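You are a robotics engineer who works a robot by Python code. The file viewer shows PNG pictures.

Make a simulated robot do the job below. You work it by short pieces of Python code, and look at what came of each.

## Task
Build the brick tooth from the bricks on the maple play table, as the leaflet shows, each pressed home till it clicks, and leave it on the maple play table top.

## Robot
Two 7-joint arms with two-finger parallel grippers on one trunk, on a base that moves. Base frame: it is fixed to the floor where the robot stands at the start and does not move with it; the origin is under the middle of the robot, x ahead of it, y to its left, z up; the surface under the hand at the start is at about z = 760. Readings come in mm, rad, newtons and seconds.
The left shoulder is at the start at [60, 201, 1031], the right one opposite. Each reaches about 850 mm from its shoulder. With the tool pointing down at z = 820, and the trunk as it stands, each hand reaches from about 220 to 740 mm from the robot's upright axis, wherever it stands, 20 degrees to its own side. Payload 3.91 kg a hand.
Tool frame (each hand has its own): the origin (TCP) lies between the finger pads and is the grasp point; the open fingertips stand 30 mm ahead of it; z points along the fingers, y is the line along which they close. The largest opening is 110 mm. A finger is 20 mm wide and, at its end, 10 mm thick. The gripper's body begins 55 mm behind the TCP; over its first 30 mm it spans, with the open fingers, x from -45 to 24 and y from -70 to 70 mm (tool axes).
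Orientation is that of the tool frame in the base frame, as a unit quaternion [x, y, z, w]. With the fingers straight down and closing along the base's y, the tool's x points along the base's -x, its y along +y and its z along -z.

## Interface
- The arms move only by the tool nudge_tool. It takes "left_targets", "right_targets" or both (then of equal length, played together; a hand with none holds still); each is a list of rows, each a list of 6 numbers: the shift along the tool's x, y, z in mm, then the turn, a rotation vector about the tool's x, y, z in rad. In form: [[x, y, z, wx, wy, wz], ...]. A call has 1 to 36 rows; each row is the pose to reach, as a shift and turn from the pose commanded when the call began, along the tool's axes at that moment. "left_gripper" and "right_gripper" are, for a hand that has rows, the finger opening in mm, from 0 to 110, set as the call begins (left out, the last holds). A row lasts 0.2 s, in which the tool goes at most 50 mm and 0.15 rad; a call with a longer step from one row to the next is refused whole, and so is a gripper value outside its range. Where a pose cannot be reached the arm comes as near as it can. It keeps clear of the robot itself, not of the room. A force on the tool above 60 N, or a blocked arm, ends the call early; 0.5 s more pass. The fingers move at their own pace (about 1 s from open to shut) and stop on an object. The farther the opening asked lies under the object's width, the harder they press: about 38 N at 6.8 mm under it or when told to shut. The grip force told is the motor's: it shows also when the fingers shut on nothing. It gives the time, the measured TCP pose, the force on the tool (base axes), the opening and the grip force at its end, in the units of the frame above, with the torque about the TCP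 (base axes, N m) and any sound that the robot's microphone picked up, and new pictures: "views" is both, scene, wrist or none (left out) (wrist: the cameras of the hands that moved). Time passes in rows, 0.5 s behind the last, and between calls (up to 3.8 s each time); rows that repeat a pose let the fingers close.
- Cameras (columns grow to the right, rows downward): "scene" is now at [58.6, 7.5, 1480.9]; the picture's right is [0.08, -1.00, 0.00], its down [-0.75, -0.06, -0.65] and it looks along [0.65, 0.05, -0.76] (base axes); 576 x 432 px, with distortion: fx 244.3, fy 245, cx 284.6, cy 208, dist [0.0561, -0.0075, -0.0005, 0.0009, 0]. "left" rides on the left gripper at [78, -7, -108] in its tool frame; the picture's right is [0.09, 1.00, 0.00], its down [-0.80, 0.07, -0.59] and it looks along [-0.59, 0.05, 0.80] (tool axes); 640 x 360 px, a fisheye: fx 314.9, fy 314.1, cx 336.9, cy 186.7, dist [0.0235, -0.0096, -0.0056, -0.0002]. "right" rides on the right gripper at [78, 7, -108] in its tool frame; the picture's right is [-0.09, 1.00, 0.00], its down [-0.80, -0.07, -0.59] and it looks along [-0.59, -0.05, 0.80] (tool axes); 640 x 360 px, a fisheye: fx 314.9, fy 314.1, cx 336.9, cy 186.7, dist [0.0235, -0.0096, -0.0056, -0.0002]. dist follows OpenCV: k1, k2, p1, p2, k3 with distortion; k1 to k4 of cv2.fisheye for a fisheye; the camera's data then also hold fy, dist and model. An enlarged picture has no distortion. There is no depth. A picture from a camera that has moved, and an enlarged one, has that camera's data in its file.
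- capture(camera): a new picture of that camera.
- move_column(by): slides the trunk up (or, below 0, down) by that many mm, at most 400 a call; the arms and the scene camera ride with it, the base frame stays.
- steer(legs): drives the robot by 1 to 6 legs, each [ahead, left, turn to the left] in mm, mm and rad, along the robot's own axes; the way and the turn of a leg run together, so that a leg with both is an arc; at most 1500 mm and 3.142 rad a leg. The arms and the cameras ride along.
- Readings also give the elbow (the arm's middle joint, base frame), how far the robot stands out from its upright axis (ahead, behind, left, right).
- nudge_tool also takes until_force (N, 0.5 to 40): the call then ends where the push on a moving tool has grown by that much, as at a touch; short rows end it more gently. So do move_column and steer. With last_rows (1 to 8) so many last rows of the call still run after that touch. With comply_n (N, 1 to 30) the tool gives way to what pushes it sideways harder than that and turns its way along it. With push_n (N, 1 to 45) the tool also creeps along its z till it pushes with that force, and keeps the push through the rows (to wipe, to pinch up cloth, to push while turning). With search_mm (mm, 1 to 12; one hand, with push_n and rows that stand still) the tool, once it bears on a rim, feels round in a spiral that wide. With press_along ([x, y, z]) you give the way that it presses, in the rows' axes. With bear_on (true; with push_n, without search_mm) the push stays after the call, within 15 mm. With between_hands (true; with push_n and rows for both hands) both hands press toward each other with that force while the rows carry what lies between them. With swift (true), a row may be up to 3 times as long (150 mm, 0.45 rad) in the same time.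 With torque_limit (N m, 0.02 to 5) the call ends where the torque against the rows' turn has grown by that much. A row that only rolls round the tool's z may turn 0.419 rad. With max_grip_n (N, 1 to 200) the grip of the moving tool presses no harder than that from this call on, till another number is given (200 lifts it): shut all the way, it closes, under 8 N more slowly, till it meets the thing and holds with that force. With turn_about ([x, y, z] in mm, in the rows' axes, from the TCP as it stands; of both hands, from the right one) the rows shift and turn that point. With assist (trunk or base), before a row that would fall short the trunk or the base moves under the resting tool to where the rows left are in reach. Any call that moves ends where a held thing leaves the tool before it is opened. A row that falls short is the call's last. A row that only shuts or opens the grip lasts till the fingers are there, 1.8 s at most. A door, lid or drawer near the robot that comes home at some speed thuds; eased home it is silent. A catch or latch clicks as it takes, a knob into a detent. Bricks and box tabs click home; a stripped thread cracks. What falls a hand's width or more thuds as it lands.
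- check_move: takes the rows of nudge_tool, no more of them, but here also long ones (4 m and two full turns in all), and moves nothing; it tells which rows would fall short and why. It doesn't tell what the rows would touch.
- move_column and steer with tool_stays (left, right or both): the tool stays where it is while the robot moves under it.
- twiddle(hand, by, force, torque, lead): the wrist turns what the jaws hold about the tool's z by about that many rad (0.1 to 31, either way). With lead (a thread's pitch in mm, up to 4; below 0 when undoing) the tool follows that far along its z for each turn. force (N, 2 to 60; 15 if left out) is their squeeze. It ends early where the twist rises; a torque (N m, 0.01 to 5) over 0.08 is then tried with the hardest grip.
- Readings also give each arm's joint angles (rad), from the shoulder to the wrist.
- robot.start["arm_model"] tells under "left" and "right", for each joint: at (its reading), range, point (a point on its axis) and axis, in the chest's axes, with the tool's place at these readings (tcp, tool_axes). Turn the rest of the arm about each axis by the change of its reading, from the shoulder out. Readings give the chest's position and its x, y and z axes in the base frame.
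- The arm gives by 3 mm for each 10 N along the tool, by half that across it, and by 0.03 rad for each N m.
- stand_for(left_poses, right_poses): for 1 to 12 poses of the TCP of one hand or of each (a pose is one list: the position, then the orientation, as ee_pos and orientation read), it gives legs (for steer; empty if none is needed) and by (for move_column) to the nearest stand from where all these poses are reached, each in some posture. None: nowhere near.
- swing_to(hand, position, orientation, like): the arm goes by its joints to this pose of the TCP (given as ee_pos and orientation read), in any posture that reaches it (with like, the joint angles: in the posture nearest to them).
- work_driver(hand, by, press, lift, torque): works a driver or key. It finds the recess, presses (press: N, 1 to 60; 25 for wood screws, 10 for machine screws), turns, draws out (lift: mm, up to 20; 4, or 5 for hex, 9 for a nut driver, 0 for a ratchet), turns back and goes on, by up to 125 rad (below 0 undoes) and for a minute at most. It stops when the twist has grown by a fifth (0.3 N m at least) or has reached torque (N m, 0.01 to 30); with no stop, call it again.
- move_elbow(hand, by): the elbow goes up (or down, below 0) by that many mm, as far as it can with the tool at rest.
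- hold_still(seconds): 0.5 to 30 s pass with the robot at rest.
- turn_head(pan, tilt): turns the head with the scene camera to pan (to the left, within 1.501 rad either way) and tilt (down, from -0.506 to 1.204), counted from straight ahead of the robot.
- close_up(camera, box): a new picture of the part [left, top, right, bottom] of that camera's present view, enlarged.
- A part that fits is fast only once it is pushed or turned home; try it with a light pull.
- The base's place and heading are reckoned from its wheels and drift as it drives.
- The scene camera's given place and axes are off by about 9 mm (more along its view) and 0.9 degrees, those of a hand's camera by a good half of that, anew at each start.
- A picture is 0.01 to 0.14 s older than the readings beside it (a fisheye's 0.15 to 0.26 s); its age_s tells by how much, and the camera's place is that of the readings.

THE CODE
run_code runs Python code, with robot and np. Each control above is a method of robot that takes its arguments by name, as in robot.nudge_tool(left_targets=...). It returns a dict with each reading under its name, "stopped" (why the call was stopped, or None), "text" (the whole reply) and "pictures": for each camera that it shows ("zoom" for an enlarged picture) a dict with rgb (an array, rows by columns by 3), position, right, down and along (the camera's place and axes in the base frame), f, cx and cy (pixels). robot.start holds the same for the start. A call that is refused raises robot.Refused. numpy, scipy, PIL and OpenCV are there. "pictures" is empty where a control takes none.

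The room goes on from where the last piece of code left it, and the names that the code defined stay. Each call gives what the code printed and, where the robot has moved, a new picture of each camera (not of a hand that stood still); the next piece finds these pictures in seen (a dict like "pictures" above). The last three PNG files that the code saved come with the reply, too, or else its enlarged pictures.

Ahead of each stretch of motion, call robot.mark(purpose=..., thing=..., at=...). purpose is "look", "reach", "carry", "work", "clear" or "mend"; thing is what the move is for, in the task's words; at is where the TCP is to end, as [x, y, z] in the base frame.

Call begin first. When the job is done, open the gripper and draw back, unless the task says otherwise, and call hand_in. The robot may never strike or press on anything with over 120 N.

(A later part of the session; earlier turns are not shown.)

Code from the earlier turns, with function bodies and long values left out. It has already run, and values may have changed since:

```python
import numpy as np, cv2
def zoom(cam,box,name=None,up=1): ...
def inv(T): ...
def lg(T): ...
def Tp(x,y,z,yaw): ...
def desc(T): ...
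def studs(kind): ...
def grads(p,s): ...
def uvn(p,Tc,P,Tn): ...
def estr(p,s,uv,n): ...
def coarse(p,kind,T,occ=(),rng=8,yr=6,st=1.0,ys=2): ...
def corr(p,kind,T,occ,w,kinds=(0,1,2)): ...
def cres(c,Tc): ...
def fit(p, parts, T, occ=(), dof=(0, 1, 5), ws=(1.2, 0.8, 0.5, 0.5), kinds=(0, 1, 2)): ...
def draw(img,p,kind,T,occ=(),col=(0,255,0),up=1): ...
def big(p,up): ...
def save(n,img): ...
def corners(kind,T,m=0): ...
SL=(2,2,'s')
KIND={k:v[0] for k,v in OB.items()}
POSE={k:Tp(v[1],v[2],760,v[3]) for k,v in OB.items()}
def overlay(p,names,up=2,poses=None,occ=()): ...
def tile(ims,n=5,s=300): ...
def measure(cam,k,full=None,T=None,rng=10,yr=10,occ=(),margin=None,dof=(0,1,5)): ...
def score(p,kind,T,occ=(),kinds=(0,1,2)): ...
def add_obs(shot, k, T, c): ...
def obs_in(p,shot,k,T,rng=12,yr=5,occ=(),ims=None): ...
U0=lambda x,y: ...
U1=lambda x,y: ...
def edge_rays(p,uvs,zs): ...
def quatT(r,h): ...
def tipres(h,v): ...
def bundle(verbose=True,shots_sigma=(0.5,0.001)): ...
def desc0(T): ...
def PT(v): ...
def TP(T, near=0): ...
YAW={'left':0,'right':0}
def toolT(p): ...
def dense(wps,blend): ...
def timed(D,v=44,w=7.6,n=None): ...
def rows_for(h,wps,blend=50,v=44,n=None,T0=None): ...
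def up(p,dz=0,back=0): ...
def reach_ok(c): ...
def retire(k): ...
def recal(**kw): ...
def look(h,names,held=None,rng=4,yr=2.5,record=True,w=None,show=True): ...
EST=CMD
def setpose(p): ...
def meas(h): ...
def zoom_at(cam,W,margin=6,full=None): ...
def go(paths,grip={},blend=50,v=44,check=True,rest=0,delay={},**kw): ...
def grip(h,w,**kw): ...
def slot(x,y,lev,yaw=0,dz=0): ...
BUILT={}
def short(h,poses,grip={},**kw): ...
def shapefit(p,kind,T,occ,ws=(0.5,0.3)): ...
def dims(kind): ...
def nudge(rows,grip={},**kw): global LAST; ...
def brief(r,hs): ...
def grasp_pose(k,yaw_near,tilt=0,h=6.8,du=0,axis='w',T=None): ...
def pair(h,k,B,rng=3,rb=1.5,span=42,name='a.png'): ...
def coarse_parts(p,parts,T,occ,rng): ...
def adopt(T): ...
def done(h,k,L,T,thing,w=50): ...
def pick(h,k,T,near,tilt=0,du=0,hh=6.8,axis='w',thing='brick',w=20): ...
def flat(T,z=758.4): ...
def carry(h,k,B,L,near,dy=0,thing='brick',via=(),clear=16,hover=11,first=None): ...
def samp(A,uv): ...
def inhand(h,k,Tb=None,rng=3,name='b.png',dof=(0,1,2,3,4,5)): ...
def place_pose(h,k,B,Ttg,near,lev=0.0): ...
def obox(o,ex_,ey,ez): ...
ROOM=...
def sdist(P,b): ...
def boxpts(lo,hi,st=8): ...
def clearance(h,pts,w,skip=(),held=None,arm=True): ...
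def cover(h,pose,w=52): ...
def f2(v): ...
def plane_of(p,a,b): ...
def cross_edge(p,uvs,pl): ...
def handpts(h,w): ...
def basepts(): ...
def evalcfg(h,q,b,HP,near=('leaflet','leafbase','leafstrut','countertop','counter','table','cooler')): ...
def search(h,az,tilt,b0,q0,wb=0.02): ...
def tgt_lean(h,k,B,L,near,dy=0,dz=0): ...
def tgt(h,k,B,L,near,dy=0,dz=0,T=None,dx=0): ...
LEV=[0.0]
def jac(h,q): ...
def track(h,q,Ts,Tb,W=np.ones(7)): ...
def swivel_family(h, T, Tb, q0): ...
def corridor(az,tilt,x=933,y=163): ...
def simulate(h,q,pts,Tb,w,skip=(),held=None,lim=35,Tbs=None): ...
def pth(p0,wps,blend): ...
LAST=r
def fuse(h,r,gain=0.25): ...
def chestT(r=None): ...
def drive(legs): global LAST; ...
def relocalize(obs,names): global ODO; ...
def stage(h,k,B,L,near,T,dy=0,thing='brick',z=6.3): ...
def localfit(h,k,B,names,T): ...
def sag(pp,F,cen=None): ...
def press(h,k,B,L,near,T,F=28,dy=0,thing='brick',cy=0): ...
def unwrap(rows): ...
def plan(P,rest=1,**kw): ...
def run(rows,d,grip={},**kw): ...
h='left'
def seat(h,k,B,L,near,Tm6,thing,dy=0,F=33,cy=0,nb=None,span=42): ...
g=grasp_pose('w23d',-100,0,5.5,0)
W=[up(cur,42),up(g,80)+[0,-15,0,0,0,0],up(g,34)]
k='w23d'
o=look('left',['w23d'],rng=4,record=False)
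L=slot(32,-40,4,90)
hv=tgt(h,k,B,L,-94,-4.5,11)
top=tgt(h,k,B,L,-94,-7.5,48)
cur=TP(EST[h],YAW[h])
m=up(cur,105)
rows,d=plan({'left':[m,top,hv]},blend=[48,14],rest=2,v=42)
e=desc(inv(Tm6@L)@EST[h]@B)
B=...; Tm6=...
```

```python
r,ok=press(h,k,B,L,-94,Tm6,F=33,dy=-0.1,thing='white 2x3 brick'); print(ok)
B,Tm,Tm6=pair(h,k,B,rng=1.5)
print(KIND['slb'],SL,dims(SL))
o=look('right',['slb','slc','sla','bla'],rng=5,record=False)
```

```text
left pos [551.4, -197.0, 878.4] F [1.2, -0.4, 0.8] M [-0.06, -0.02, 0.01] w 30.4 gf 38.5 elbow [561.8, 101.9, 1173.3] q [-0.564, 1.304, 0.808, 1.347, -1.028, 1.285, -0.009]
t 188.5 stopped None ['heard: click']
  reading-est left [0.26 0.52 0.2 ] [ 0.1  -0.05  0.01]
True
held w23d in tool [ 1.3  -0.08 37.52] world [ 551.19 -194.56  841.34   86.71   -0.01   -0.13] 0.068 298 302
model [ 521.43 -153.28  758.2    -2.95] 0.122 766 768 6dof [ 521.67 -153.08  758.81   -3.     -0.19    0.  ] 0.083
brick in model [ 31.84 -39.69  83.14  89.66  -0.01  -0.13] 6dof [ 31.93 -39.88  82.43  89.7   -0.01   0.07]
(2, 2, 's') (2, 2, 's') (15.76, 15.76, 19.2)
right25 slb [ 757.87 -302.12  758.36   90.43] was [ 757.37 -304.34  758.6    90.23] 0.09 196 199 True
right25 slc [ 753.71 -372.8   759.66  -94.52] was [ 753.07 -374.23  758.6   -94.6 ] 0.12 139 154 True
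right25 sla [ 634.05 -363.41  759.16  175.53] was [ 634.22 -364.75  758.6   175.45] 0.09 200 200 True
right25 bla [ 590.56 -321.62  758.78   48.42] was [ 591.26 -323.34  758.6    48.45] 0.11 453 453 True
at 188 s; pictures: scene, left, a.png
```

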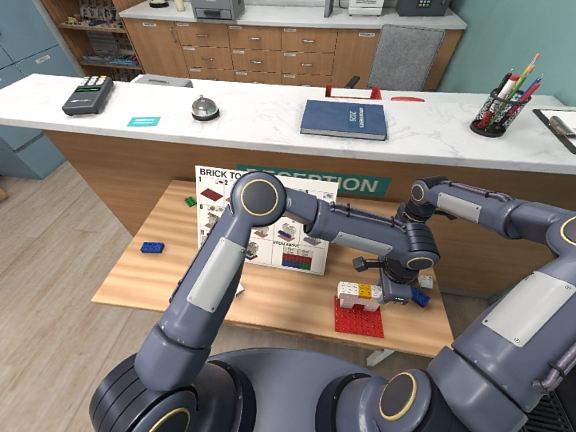

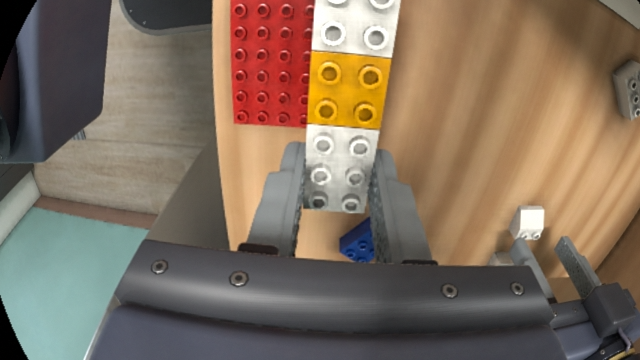

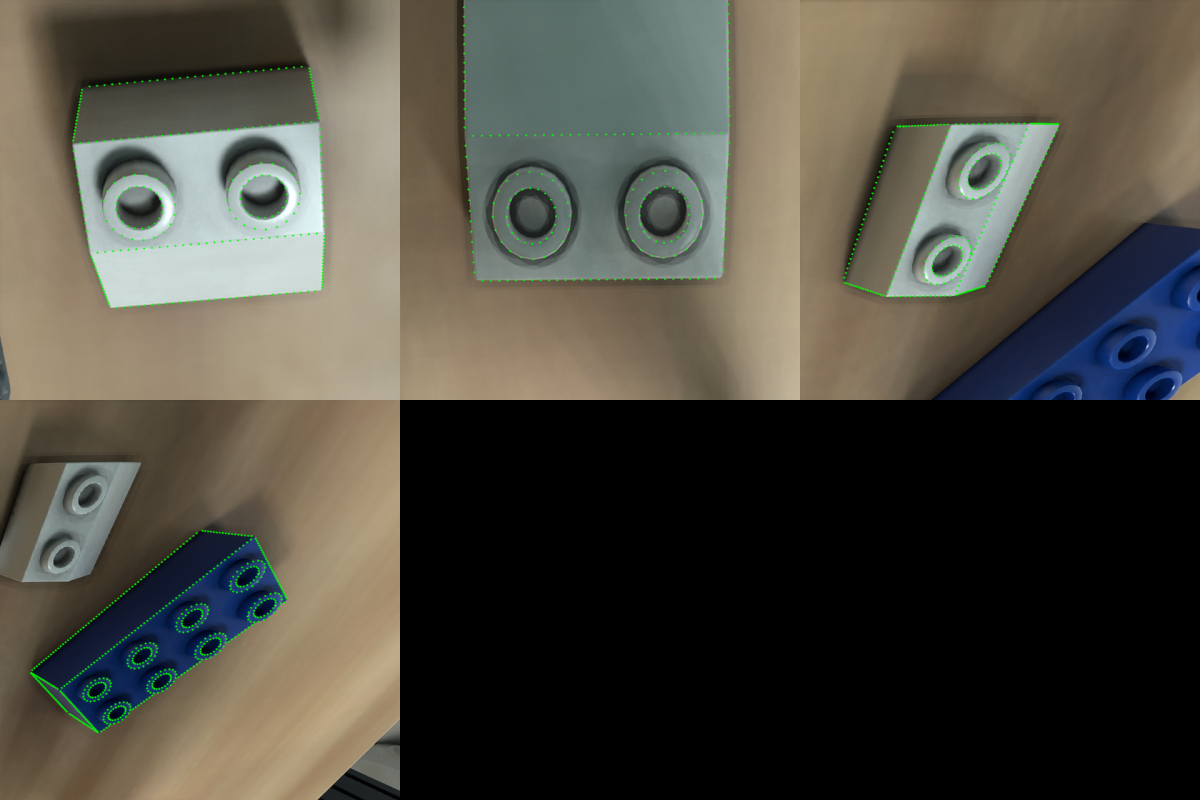

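```python
cur=done(h,k,L,Tm6,'white 2x3 brick')
for j in o: POSE[j]=flat(o[j],758.6)
gl=grasp_pose('sld',-43,0,4.2,3); gr=grasp_pose('slb',90,0,4.2,2.5,T=flat(o['slb'])); print(gl,gr)
Wl=[up(cur,42),up(gl,100)+[0,-25,0,-4,0,0],up(gl,34)]
rl,dl=plan({'left':Wl},blend=[22,45])
q=simulate('left',LAST['left_joint angles'],dl['left'][1],chestT(),50,skip=(k,),lim=40)
rr,dr=plan({'right':[up(gr,16),gr]},blend=10,v=12,rest=0)
n=len(rl['left']); rows={'left':rl['left'],'right':([[0.]*6]*(n-1-len(rr['right']))+rr['right']+rr['right'][-1:])}
robot.mark(purpose='reach',thing='white slope bricks',at=gr[:3].round(1).tolist())
r=run(rows,{**dl,**dr})
h='right';k='slb'
grip(h,20); B=inhand(h,k,inv(EST[h])@flat(o[k]),name='c.png')
ol=look('left',['sld'],rng=7,record=False)
z=zoom('scene',[195,200,340,280],'z.png',1.5)
```

```text
left pos [550.5, -197.7, 877.1] F [-1.0, -0.1, -0.7] M [-0.01, 0.02, 0.02] w 50.1 gf 0.1 elbow [561.8, 101.9, 1173.3] q [-0.565, 1.306, 0.808, 1.347, -1.03, 1.283, -0.009]
t 189.2 stopped None []
  reading-est left [-0.64  0.29 -1.49] [ 0.19 -0.02  0.03]
[570.96 208.38 794.8  -43.5    0.     0.  ] [ 757.89 -304.62  794.6    90.43    0.      0.  ]
15 every row is in reach
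left 14 rows q [ 0.43  0.66  0.62  2.23 -1.15  0.8   0.36] elbow [ 473.  409. 1252.] margin 0.42 err 0.0
     [('finger/w24a', (15, 0)), ('finger/sld', (17, 13)), ('finger/org', (18, 0)), ('finger/w23c', (19, 3)), ('finger/w23a', (32, 0)), ('finger/w24b', (35, 0)), ('finger/table', (38, 13))]
6 every row is in reach
left pos [569.2, 208.1, 828.5] F [-0.1, 0.5, 0.0] M [-0.01, 0.0, -0.01] w 50.1 gf 0.2 elbow [468.1, 407.0, 1256.1] q [0.415, 0.642, 0.613, 2.241, -1.145, 0.789, 0.36]
right pos [757.3, -306.0, 794.1] F [-0.1, 1.6, 0.4] M [0.03, 0.02, 0.02] w 49.4 gf 0.0 elbow [503.9, -382.3, 1167.0] q [0.637, 0.92, 0.557, 1.431, -0.96, 1.009, -1.281]
t 192.4 stopped None []
  reading-est left [-0.02  1.47  0.22] [ 0.03  0.02 -0.18]
  reading-est right [-0.15 -1.15 -0.28] [-0.06 -0.06 -0.19]
right pos [757.8, -305.8, 794.4] F [-0.3, 0.3, 0.9] M [-0.04, 0.01, 0.02] w 30.5 gf 37.9 elbow [508.7, -385.6, 1163.9] q [0.637, 0.92, 0.557, 1.428, -0.96, 1.012, -1.283]
t 193.2 stopped None []
  reading-est right [ 0.35 -0.79  0.21] [-0.05 -0.06 -0.12]
held slb in tool [-0.53  0.09 36.35] world [ 757.83 -304.56  758.23   90.23    0.31    0.05] 0.093 171 173
left26 sld [570.43 200.64 757.36 -43.54] was [573.13 206.31 758.6  -43.5 ] 0.1 199 199 True
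at 193 s; pictures: scene, right, left, c.png, a.png, z.png
```

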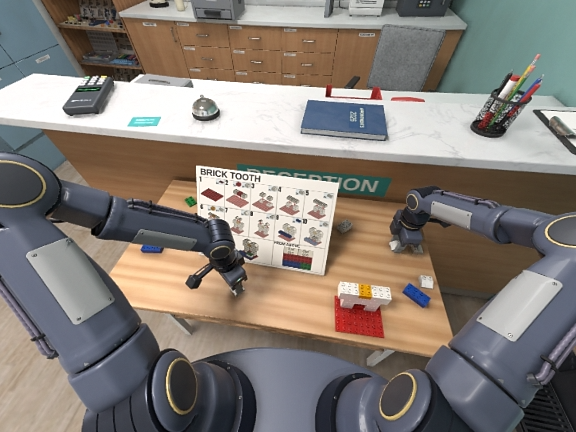

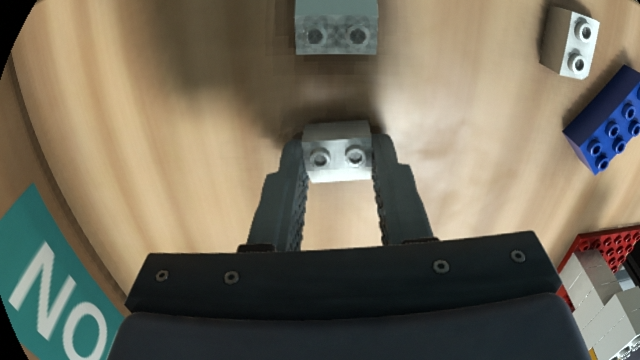

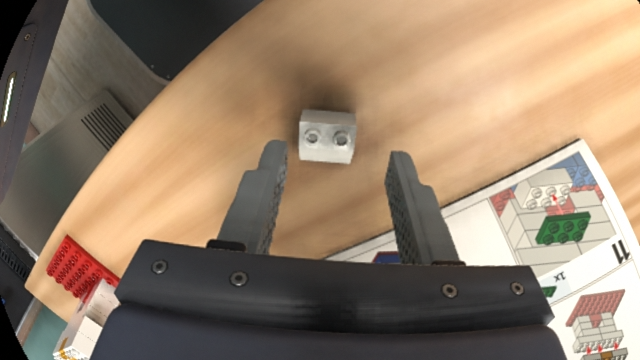

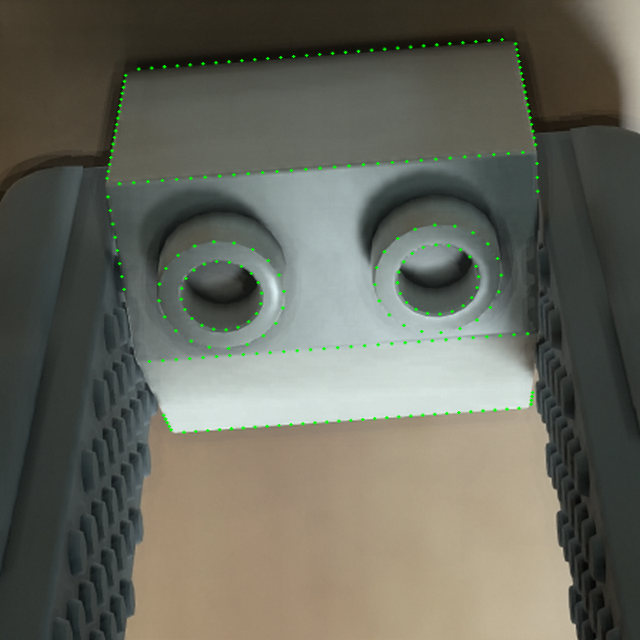

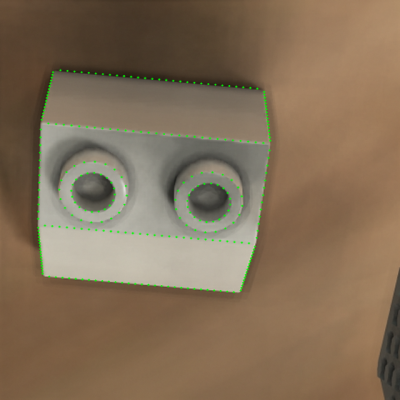

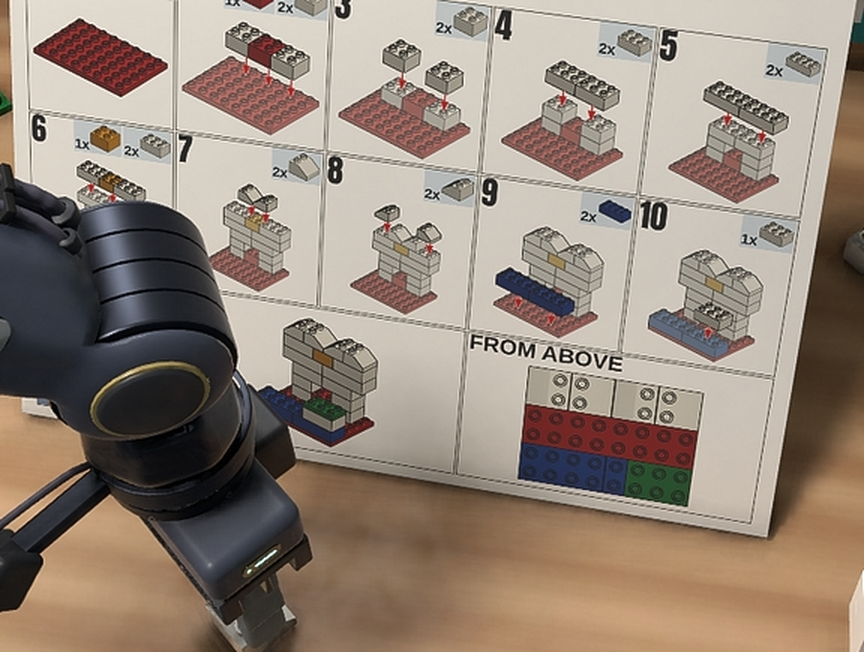

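```python
L=slot(32,-16,5,90); POSE['sld']=flat(ol['sld'],758.6)
hv=tgt(h,k,B,L,87,0,11); cur=TP(EST[h],YAW[h]); print(cur,hv)
m=up(cur,122); m[0]-=25; m[1]+=15
rr,dr=plan({'right':[m,up(hv,22),hv]},blend=[60,18],rest=2)
q=simulate('right',LAST['right_joint angles'],dr['right'][1],chestT(),31,skip=(k,),held=(k,B),lim=45)
gl=grasp_pose('sld',-43,0,4.2,2.5,T=flat(ol['sld']))
rl,dl=plan({'left':[up(gl,16),gl]},blend=10,v=12,rest=0)
n=len(rr['right']); rows={'right':rr['right'],'left':rl['left']+rl['left'][-1:]*(n-len(rl['left']))}
robot.mark(purpose='carry',thing='white slope brick',at=tgt(h,k,B,L,87)[:3].round(1).tolist())
r=run(rows,{**dl,**dr})
B,Tm,Tm6=pair(h,k,B)
```

```text
[ 757.94 -305.1   794.58   90.5    -0.03   -0.03] [ 552.87 -171.28  907.85   87.28   -0.03   -0.03]
13 every row is in reach
right 11 rows q [ 0.59  0.31  0.76  2.26 -0.76  0.88 -0.81] elbow [ 372. -329. 1312.] margin 0.4 err 0.0
     [('held/org', (6, 10)), ('held/w23d', (7, 10)), ('held/table', (10, 0)), ('finger/w23d', (11, 10)), ('finger/org', (11, 10)), ('finger/table', (15, 0)), ('held/w23c', (18, 10)), ('finger/w23c', (25, 10)), ('held/w24a', (26, 10)), ('held/w24b', (26, 10))]
6 every row is in reach
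right pos [554.0, -173.6, 907.1] F [0.2, -0.2, -0.5] M [0.01, 0.01, 0.0] w 30.5 gf 38.2 elbow [369.6, -326.0, 1315.9] q [0.571, 0.295, 0.735, 2.264, -0.75, 0.866, -0.819]
left pos [566.7, 200.2, 793.7] F [-0.4, 0.7, -0.3] M [-0.05, 0.03, -0.01] w 50.1 gf 0.1 elbow [501.8, 395.1, 1231.8] q [0.356, 0.756, 0.517, 2.238, -1.302, 0.73, 0.501]
t 196.5 stopped None []
  reading-est right [ 1.51 -0.69 -1.53] [ 0.08  0.18 -0.2 ]
  reading-est left [-0.11 -1.01 -0.67] [-0.11  0.   -0.09]
held slb in tool [-0.81  0.11 36.65] world [ 553.17 -170.66  870.82   87.18    0.2     0.23] 0.097 168 170
model [ 520.94 -150.51  759.84   -3.34] 0.195 1293 1321 6dof [ 520.88 -150.43  759.75   -3.32    0.05    0.03] 0.161
brick in model [ 33.35 -18.24 110.98  90.52   0.2    0.23] 6dof [ 33.32 -18.27 111.1   90.5    0.23   0.19]
at 197 s; pictures: scene, right, left, a.png
```

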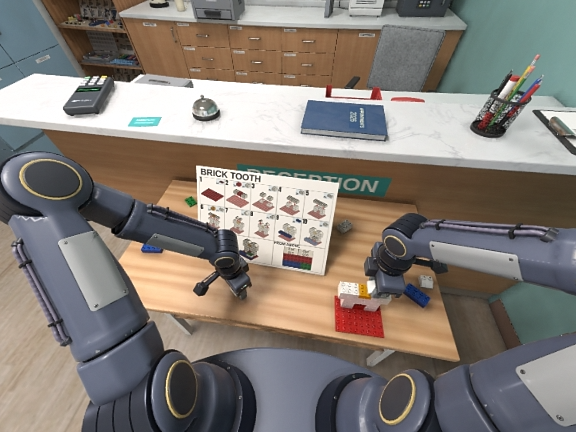

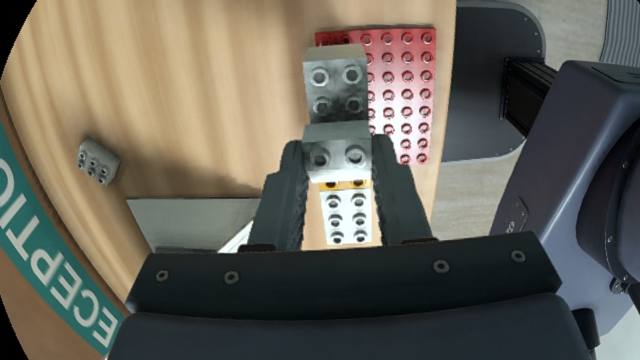

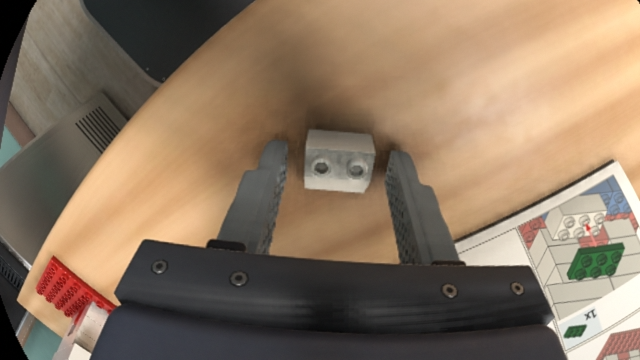

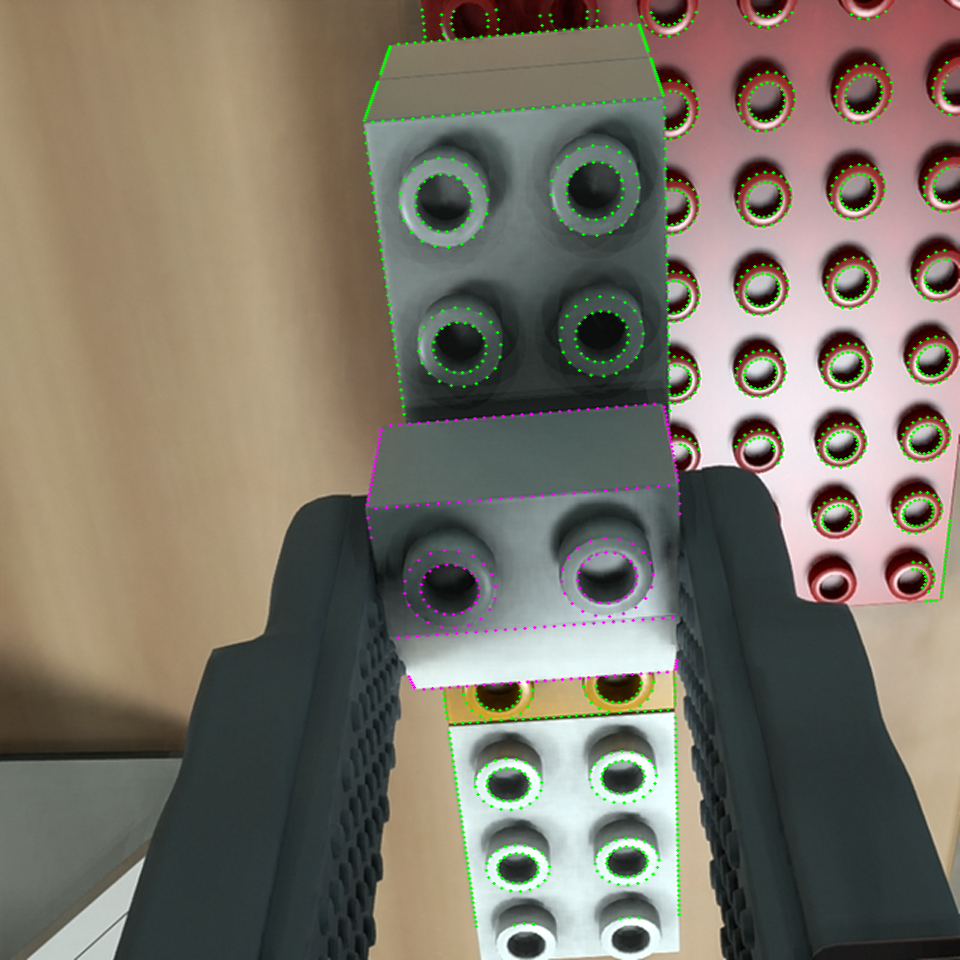

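```python
adopt(Tm6); T_=localfit(h,k,B,['w23d','org','w23c'],Tm6)
LEV[0]=0.6; q_=tgt(h,k,B,L,87,0,6.3,T_); m_=tgt(h,k,B,L,87,0,7.5,T_); LEV[0]=0
robot.mark(purpose='carry',thing='white slope brick',at=q_[:3].round(1).tolist())
r=nudge({'right':[lg(inv(EST[h])@PT(p)) for p in (m_,q_,q_,q_)],'left':[np.zeros(6)]*4},{'left':20})
B,Tm,Tm6=pair(h,k,B,rng=1.5); T_=localfit(h,k,B,['w23d','org','w23c'],Tm6)
e=desc(inv(T_@L)@EST[h]@B); print(e)
if abs(e[0])<1.6 and abs(e[1])<1.6 and e[2]>4.8:
    r,ok=press(h,k,B,L,87,T_,F=28,dy=0,thing='white slope brick'); print(ok)
    B,Tm,Tm6=pair(h,k,B,rng=1.5)
Bl=inhand('left','sld',inv(EST['left'])@flat(ol['sld']),name='c.png')
```

```text
local ['w23d', 'org', 'w23c'] [ 33.36 -18.23 110.95  90.52   0.23   0.19] 0.099 515 527
right pos [552.8, -171.0, 903.3] F [-0.4, -0.6, 0.1] M [0.02, 0.03, 0.01] w 30.5 gf 38.1 elbow [374.3, -326.5, 1317.3] q [0.559, 0.305, 0.728, 2.269, -0.763, 0.859, -0.791]
left pos [566.6, 200.1, 794.1] F [-0.2, -0.1, -0.1] M [-0.03, -0.01, 0.01] w 30.7 gf 37.9 elbow [501.8, 395.1, 1231.8] q [0.356, 0.756, 0.518, 2.238, -1.299, 0.731, 0.499]
t 197.4 stopped None []
  reading-est right [ 0.99  0.09 -0.05] [-0.16  0.15 -0.11]
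  reading-est left [-0.15  0.27 -0.06] [ 0.09  0.07 -0.13]
held slb in tool [-0.73  0.08 36.57] world [ 552.19 -168.43  867.53   86.7     0.14    0.09] 0.094 167 169
model [ 521.13 -150.5   759.08   -3.39] 0.199 1245 1278 6dof [ 521.27 -150.41  759.13   -3.35   -0.12    0.1 ] 0.158
brick in model [ 32.07 -16.06 108.45  90.09   0.14   0.09] 6dof [ 32.14 -15.98 108.36  90.05   0.24   0.21]
local ['w23d', 'org', 'w23c'] [ 32.19 -15.94 108.21  90.06   0.24   0.21] 0.098 515 520
[ 0.06 -0.19  6.91  0.06  0.24  0.21]
right pos [551.4, -170.9, 896.7] F [1.6, -0.5, 3.0] M [-0.07, 0.03, -0.04] w 30.5 gf 37.8 elbow [378.4, -330.3, 1309.5] q [0.552, 0.321, 0.71, 2.283, -0.792, 0.834, -0.766]
t 199.7 stopped None ['heard: click']
True
held slb in tool [-0.78  0.08 36.63] world [ 552.01 -168.41  860.18   86.66    0.09    0.12] 0.088 164 169
model [ 521.03 -150.82  759.23   -3.38] 0.217 1221 1238 6dof [ 520.78 -150.73  759.1    -3.39    0.19   -0.02] 0.156
brick in model [ 31.96 -15.73 100.95  90.04   0.09   0.12] 6dof [ 31.88 -15.84 101.18  90.04   0.07  -0.07]
held sld in tool [-1.34 -0.05 37.06] world [569.49 201.23 757.36 -43.67  -0.14   0.07] 0.09 165 169
at 200 s; pictures: scene, right, left, a.png, c.png
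```

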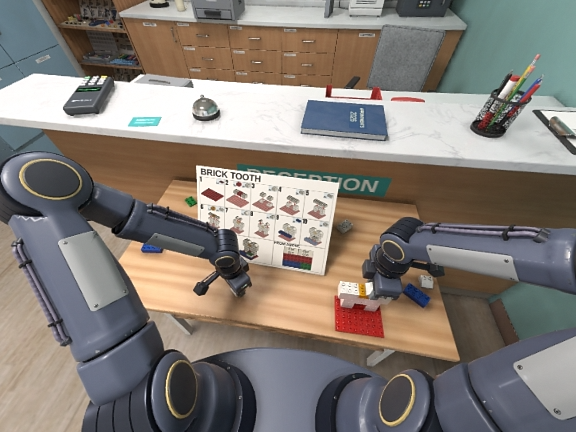

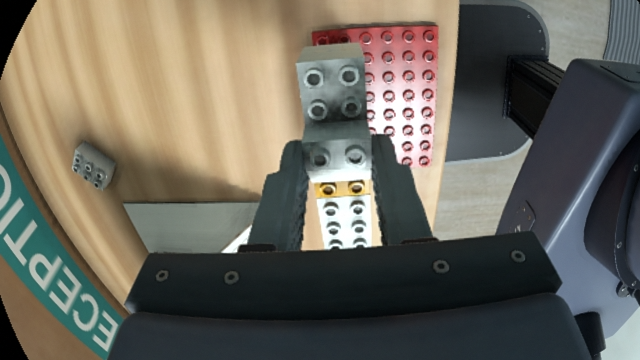

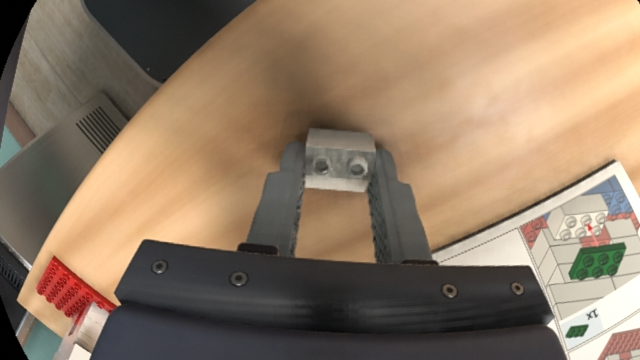

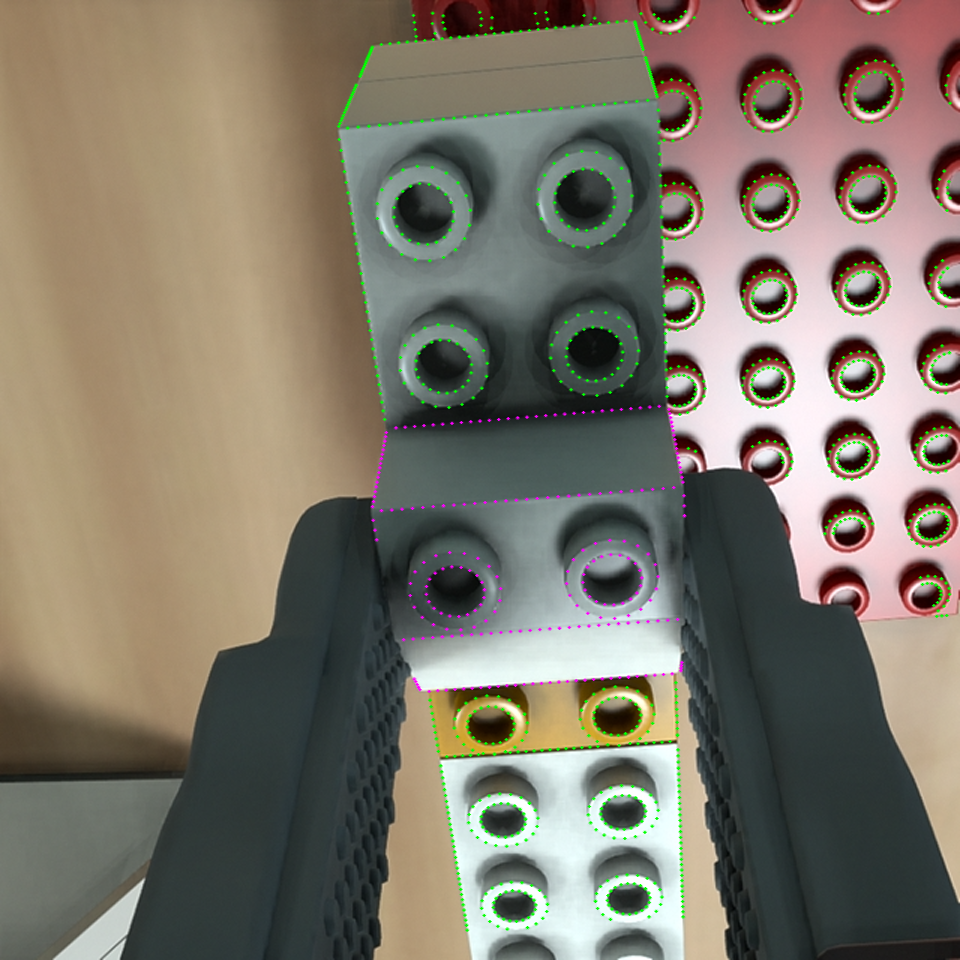

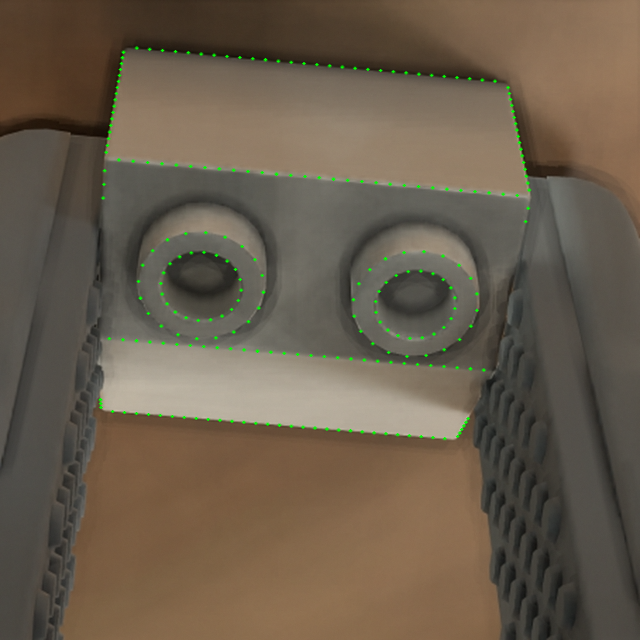

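```python
cr=done(h,k,L,Tm6,'white slope brick')
gr=grasp_pose('slc',86,0,4.2,-2.5); print(gr)
rr,dr=plan({'right':[up(cr,40),up(gr,100)+[-30,25,0,0,0,0],up(gr,34)]},blend=[22,45],rest=0)
q=simulate('right',LAST['right_joint angles'],dr['right'][1],chestT(),50,skip=(k,),lim=45)
h='left';k='sld';B=Bl; L=slot(32,16,5,-90); POSE['plate']=Tp(0,-2.2,0,0)@POSE['plate']
hv=tgt(h,k,B,L,-93,3,11); cur=TP(EST[h],YAW[h]); print(cur,hv)
m=up(cur,125); m[1]-=35; m[3]-=10
rl,dl=plan({'left':[m,up(hv,22),hv]},blend=[65,18],rest=2)
q=simulate('left',LAST['left_joint angles'],dl['left'][1],chestT(),31,skip=(k,),held=(k,B),lim=45)
def join(a,b,da=0,db=0):
    (ha,ra),(hb,rb)=list(a.items())[0],list(b.items())[0]
    ra=[[0.]*6]*da+ra; rb=[[0.]*6]*db+rb; n=max(len(ra),len(rb))
    return {ha:ra+ra[-1:]*(n-len(ra)),hb:rb+rb[-1:]*(n-len(rb))}
rows=join(rl,rr); print(robot.check_move(**{a+'_targets':x for a,x in rows.items()})['text'])
robot.mark(purpose='carry',thing='white slope brick',at=tgt(h,k,B,L,-93)[:3].round(1).tolist())
r=run(rows,{**dl,**dr})
B,Tm,Tm6=pair(h,k,B)
o=look('right',['slc'],rng=5,record=False,show=False) if 0 else None
```

```text
right pos [551.5, -171.1, 898.2] F [-0.3, -0.7, 0.5] M [0.04, 0.01, -0.02] w 49.7 gf 0.0 elbow [379.2, -328.0, 1311.5] q [0.552, 0.319, 0.71, 2.281, -0.791, 0.834, -0.768]
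t 200.4 stopped None []
  reading-est right [-0.27  0.35  1.31] [ 0.22  0.03 -0.15]
[ 753.91 -370.3   794.8    85.48    0.      0.  ]
11 every row is in reach
right 11 rows q [ 0.71  0.86  0.55  1.33 -0.86  1.08 -1.4 ] elbow [ 480. -396. 1181.] margin 0.39 err 0.0
     [('finger/w23d', (14, 0)), ('finger/org', (14, 0)), ('finger/slc', (17, 10)), ('finger/w23c', (27, 0)), ('finger/w24a', (32, 0)), ('wrist/countertop', (32, 10)), ('finger/w24b', (33, 0)), ('forearm/countertop', (38, 10)), ('finger/table', (38, 10))]
[568.55 202.17 794.42 -43.48   0.02  -0.01] [ 553.97 -134.53  908.56  -93.2     0.02   -0.01]
15 left hand would fall short: row 11, 12, 13, 14, 15 (row 11: the arm would meet the other arm; short by 30.0 mm and 0.07 rad; the last pose is in reach with the trunk moved by -300.0 mm; with assist the robot looks for a place from which the rows are in reach)
left 13 rows q [-0.43  1.15  0.84  1.54 -0.99  1.28 -0.02] elbow [ 565.  164. 1203.] margin 0.42 err 0.0
     [('held/slb', (1, 11)), ('held/w23c', (6, 12)), ('held/org', (6, 12)), ('finger/slb', (8, 11)), ('held/table', (9, 0)), ('finger/w23c', (12, 12)), ('finger/org', (12, 12)), ('finger/table', (15, 0)), ('held/w23d', (18, 12)), ('held/w24b', (26, 12))]
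every row is in reach
left pos [551.4, -136.9, 906.8] F [0.3, 0.1, -0.1] M [-0.02, 0.0, 0.01] w 30.7 gf 38.3 elbow [563.1, 163.4, 1206.5] q [-0.442, 1.14, 0.827, 1.555, -0.981, 1.264, -0.009]
right pos [754.4, -371.0, 828.0] F [0.1, 0.2, 0.2] M [0.02, 0.0, 0.02] w 49.7 gf 0.1 elbow [479.2, -398.6, 1181.4] q [0.723, 0.846, 0.564, 1.349, -0.871, 1.075, -1.389]
t 204.1 stopped None []
  reading-est left [-1.09 -0.85 -1.06] [ 0.15 -0.22 -0.04]
  reading-est right [ 0.19 -0.25 -1.11] [ 0.09 -0.15 -0.1 ]
held sld in tool [-1.15 -0.13 36.76] world [ 553.48 -135.9   871.54  -93.54   -0.42   -0.13] 0.076 174 175
model [ 521.33 -152.83  758.63   -3.2 ] 0.199 1398 1424 6dof [ 521.59 -152.58  759.27   -3.2    -0.25    0.02] 0.103
brick in model [ 31.16  18.69 112.91 -90.34  -0.42  -0.13] 6dof [ 31.4   18.47 112.12 -90.34  -0.45  -0.38]
at 204 s; pictures: scene, right, left, a.png
```

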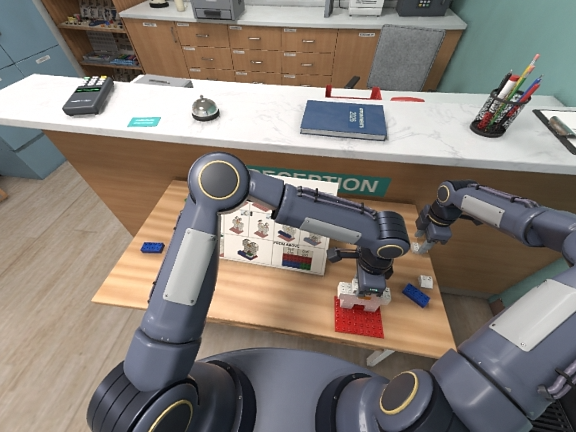

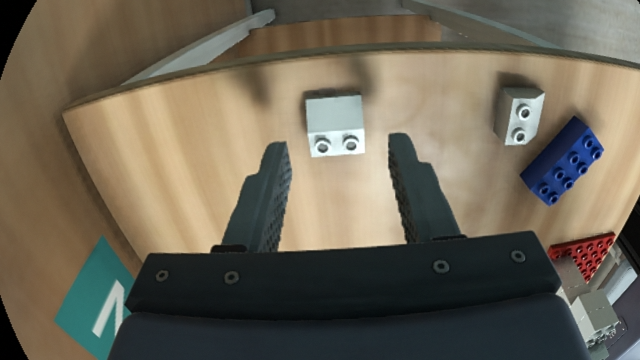

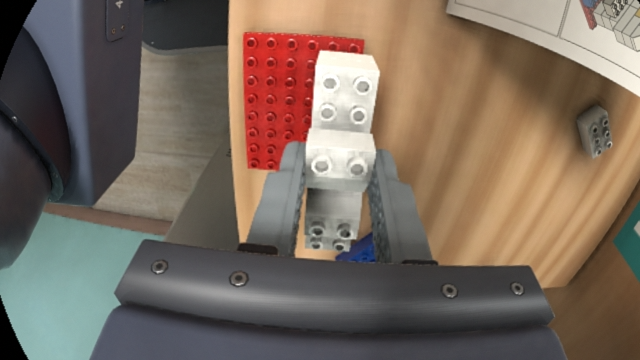

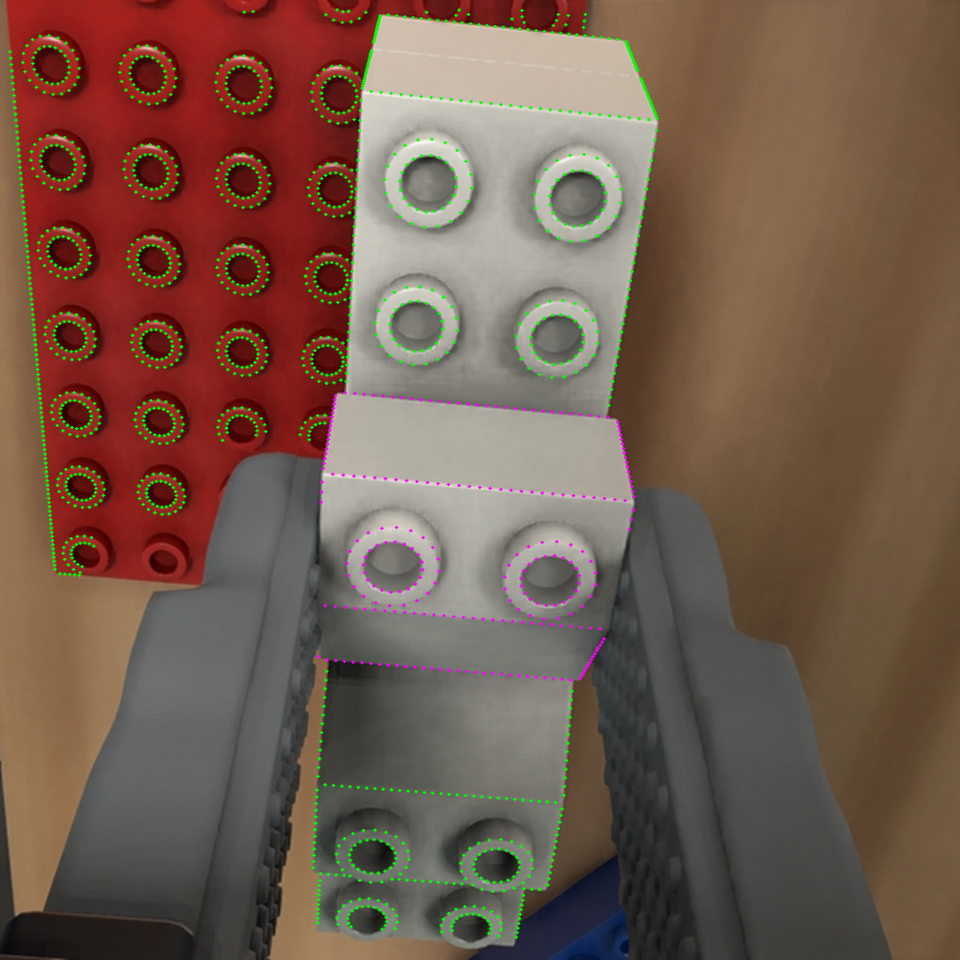

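```python
o=look('right',['slc','sla','bla'],rng=5,record=False)
for j in o: POSE[j]=flat(o[j],758.6)
gr=grasp_pose('slc',86,0,4.2,-2.5,T=flat(o['slc']))
rr,dr=plan({'right':[up(gr,16),gr]},blend=10,v=12,rest=0)
adopt(Tm6)
LEV[0]=0.6; q_=tgt(h,k,B,L,-93,0.5,6.3,Tm6); m_=tgt(h,k,B,L,-93,1.0,8.5,Tm6); LEV[0]=0
robot.mark(purpose='carry',thing='white slope brick',at=q_[:3].round(1).tolist())
r=run(join({'left':[lg(inv(EST[h])@PT(p)) for p in (m_,q_)]},rr),dr)
B,Tm,Tm6=pair(h,k,B,rng=1.5); T_=localfit(h,k,B,['w23c','slb'],Tm6)
e=desc(inv(Tm6@L)@EST[h]@B); print(e)
if abs(e[0])<1.6 and abs(e[1])<1.6 and e[2]>4.8:
    r,ok=press(h,k,B,L,-93,Tm6,F=28,dy=0.15,thing='white slope brick'); print(ok)
    B,Tm,Tm6=pair(h,k,B,rng=1.5)
```

```text
right27 slc [ 755.03 -373.1   758.15  -94.76] was [ 753.71 -372.8   758.6   -94.52] 0.1 183 183 True
right27 sla [ 635.07 -363.57  758.61  175.46] was [ 634.05 -363.41  758.6   175.53] 0.08 198 202 True
right27 bla [ 591.85 -321.87  758.72   48.24] was [ 590.56 -321.62  758.6    48.42] 0.11 438 440 True
6 every row is in reach
left pos [553.7, -139.1, 903.6] F [0.8, 1.0, 0.2] M [0.0, 0.0, -0.03] w 30.7 gf 38.5 elbow [561.8, 157.2, 1206.2] q [-0.454, 1.15, 0.815, 1.545, -0.988, 1.267, -0.005]
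right pos [755.0, -372.6, 793.9] F [0.7, -1.1, 0.2] M [-0.02, 0.02, 0.0] w 49.7 gf 0.1 elbow [489.3, -402.0, 1166.0] q [0.721, 0.908, 0.529, 1.344, -0.897, 1.016, -1.368]
t 205.6 stopped None []
  reading-est left [ 0.08 -0.75  0.85] [-0.15  0.23  0.27]
  reading-est right [ 0.01 -0.86 -0.38] [ 0.07 -0.17  0.29]
held sld in tool [-1.12 -0.22 36.68] world [ 553.95 -138.03  867.31  -93.41   -0.09   -0.  ] 0.09 174 175
model [ 520.75 -153.69  758.95   -2.76] 0.2 1349 1358 6dof [ 520.81 -153.84  759.11   -2.93   -0.14   -0.26] 0.102
brick in model [ 32.41  17.24 108.36 -90.65  -0.09  -0.  ] 6dof [ 32.55  16.99 108.19 -90.48   0.16  -0.14]
local ['w23c', 'slb'] [ 32.56  16.99 108.2  -90.43   0.16  -0.14] 0.085 387 388
[-0.99  0.55  6.89 -0.48  0.16 -0.14]
left pos [553.0, -139.1, 897.0] F [0.3, 1.2, 2.1] M [-0.05, -0.05, 0.02] w 30.7 gf 37.8 elbow [565.1, 153.3, 1200.7] q [-0.452, 1.166, 0.819, 1.545, -1.004, 1.262, 0.01]
t 207.9 stopped None ['heard: click']
  reading-est left [-0.18  0.2   0.71] [-0.02  0.13  0.21]
True
held sld in tool [-1.25 -0.15 36.72] world [ 553.38 -139.08  860.17  -92.92   -0.3     0.13] 0.079 154 155
model [ 520.97 -153.63  758.7    -2.59] 0.174 1258 1268 6dof [ 521.06 -153.72  758.92   -2.74   -0.16   -0.19] 0.096
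brick in model [ 31.72  16.   101.47 -90.33  -0.3    0.13] 6dof [ 31.86  15.83 101.22 -90.18  -0.11  -0.03]
at 208 s; pictures: scene, right, left, a.png
```

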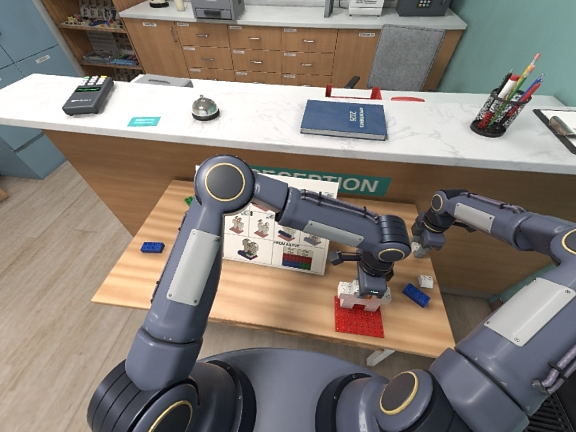

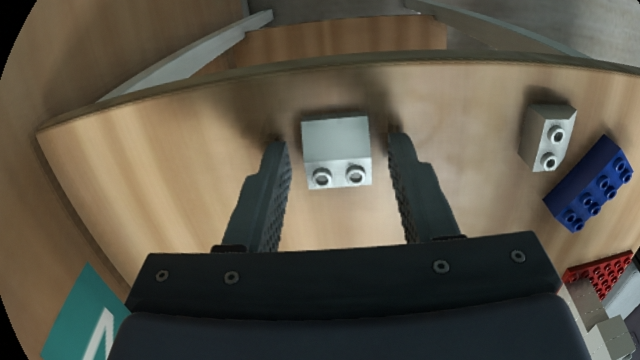

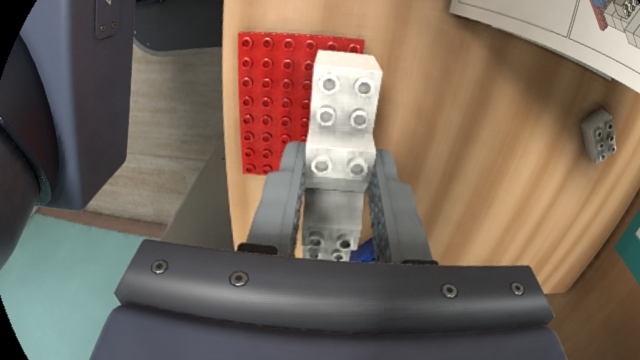

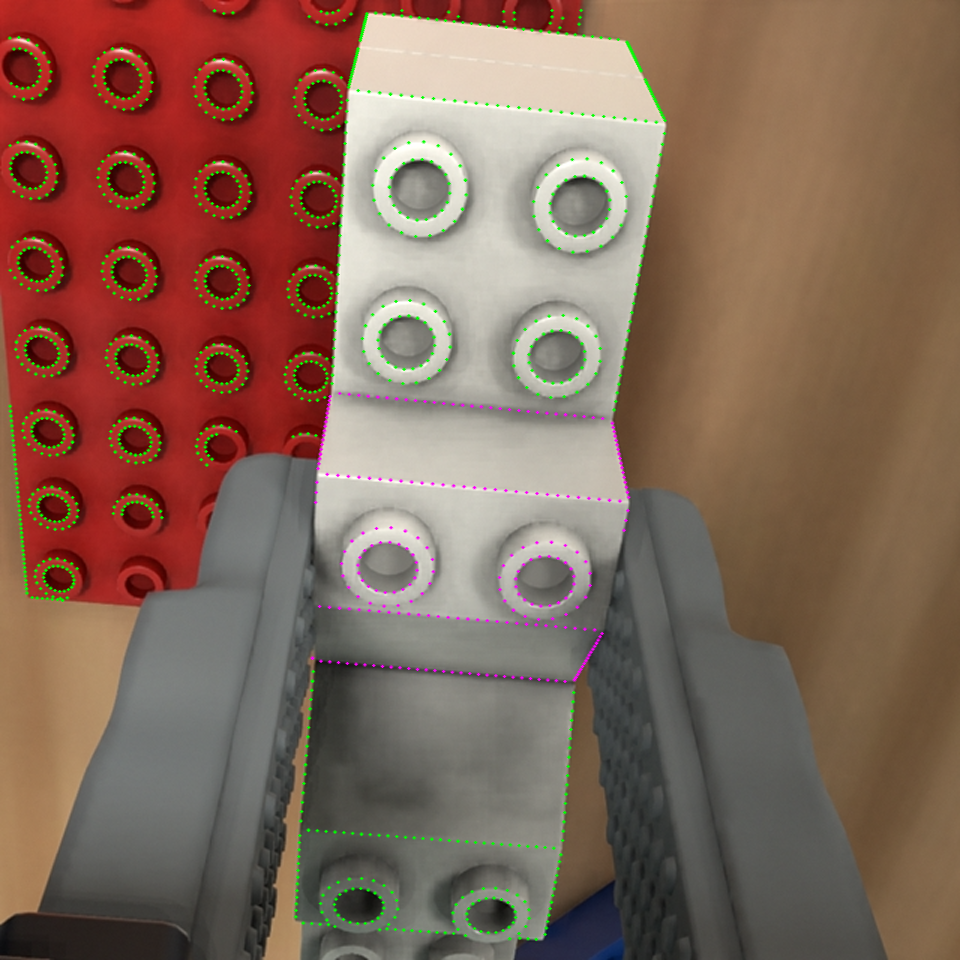

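```python
BUILT[k]=L; d_=desc0(Tm6); adopt(Tp(d_[0],d_[1],759.2,d_[3]))
robot.mark(purpose='clear',thing='white slope brick',at=(EST['left'][:3,3]+[0,0,45]).round(1).tolist())
r=nudge({'left':[np.zeros(6)],'right':[np.zeros(6)]},{'left':50,'right':20})
Br=inhand('right','slc',inv(EST['right'])@flat(o['slc']),name='c.png')
POSE['blb']=Tp(693.3,513.3,758.6,91.45)
for n,b in ROOM.items(): print(n,b[0].round(0),b[2].round(0),round(np.degrees(np.arctan2(b[1][1,0],b[1][0,0])),1))
cl=TP(EST['left'],YAW['left'])
def chk(h,W,p0=None):
    rows=unwrap([lg(inv(EST[h])@PT(p)) for p in W]); return robot.check_move(**{h+'_targets':rows})['text'][:400]
for tl in (-10,):
    g=grasp_pose('blb',0,tl,6.8,0,'l'); B_=inv(PT(g))@POSE['blb']; t=TP(POSE['plate']@slot(-32,32,0,90)@inv(B_),0); print(g,t)
    W=[up(cl,42),np.array([600,450,900,-20,tl,0]),up(g,50),up(g,32)]
    q=simulate('left',LAST['left_joint angles'],pth(cl,W,[22,60,15]),chestT(),84,skip=('sld',),lim=50)
    q=simulate('left',q,pth(up(g,32),[g],[]),chestT(),84,skip=('blb',),lim=50)
    W2=[up(g,45),np.array([580,450,850,0,tl,0]),up(t,40)+[0,80,0,0,0,0],up(t,14),t]
    q=simulate('left',q,pth(g,W2,[25,60,30,10]),chestT(),63,skip=('blb',),held=('blb',B_),lim=50)
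    print(chk('left',W+[g]+W2))
```

```text
left pos [552.4, -140.0, 895.0] F [0.4, -0.3, 0.4] M [0.01, 0.0, 0.0] w 49.9 gf 0.1 elbow [565.1, 153.3, 1200.7] q [-0.452, 1.166, 0.817, 1.545, -1.004, 1.26, 0.012]
right pos [755.0, -372.7, 794.2] F [-1.4, 1.1, 0.1] M [-0.04, 0.0, 0.01] w 30.8 gf 37.8 elbow [489.3, -402.0, 1166.0] q [0.721, 0.906, 0.531, 1.344, -0.895, 1.018, -1.37]
t 208.9 stopped None []
  reading-est left [-0.68 -0.43 -0.96] [0.05 0.21 0.11]
  reading-est right [-0.01 -0.71  0.04] [ 0.04 -0.14  0.22]
held slc in tool [ 4.41  0.12 36.63] world [ 754.76 -375.33  757.88  -94.7    -0.53   -0.42] 0.099 150 151
leaflet [738. 144. 891.] [214. 153.   2.] 83.5
leafbase [755. 142. 760.] [214.  95.   2.] 83.5
leafstrut [769. 140. 853.] [132.  38. 108.] 83.5
countertop [1077.  103. 1066.] [1200.  200.   22.] 85.2
counter [1072.  116.  522.] [1200.   50.  522.] 85.2
table [746.  93. 744.] [500. 270.  14.] 85.2
cooler [ 349. -720.  565.] [161. 173. 565.] -4.6
shelf [779.  92. 150.] [475. 200. 150.] 85.2
[687.75 513.16 798.65   1.45 -10.     0.  ] [ 485.08 -119.96  804.55   -2.74  -10.     -0.  ]
left 20 rows q [ 0.99  0.67  0.56  1.58 -0.8   0.76 -0.06] elbow [ 401.  492. 1217.] margin 0.45 err 0.0
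     [('finger/blb', (18, 19)), ('finger/slb', (27, 0)), ('finger/w23c', (28, 0)), ('finger/org', (28, 0)), ('finger/w23d', (37, 0)), ('finger/table', (39, 19)), ('finger/w24b', (40, 0)), ('finger/w24a', (41, 0))]
left 4 rows q [ 0.98  0.74  0.51  1.57 -0.85  0.7  -0.04] elbow [ 412.  499. 1200.] margin 1.08 err 0.0
     [('finger/table', (7, 3))]
left 20 rows q [-0.62  1.22  0.61  1.85 -1.3   0.96  2.05] elbow [ 545.  105. 1202.] margin 0.18 err 0.0
     [('held/plate', (-5, 19)), ('finger/plate', (2, 19)), ('held/table', (6, 19)), ('finger/table', (13, 19)), ('body/sld', (19, 18)), ('body/slb', (19, 18)), ('body/w23c', (19, 19)), ('body/w23d', (19, 19)), ('body/org', (19, 19)), ('body/w24b', (28, 19))]
every row is in reach
at 209 s; pictures: scene, right, left, c.png
```

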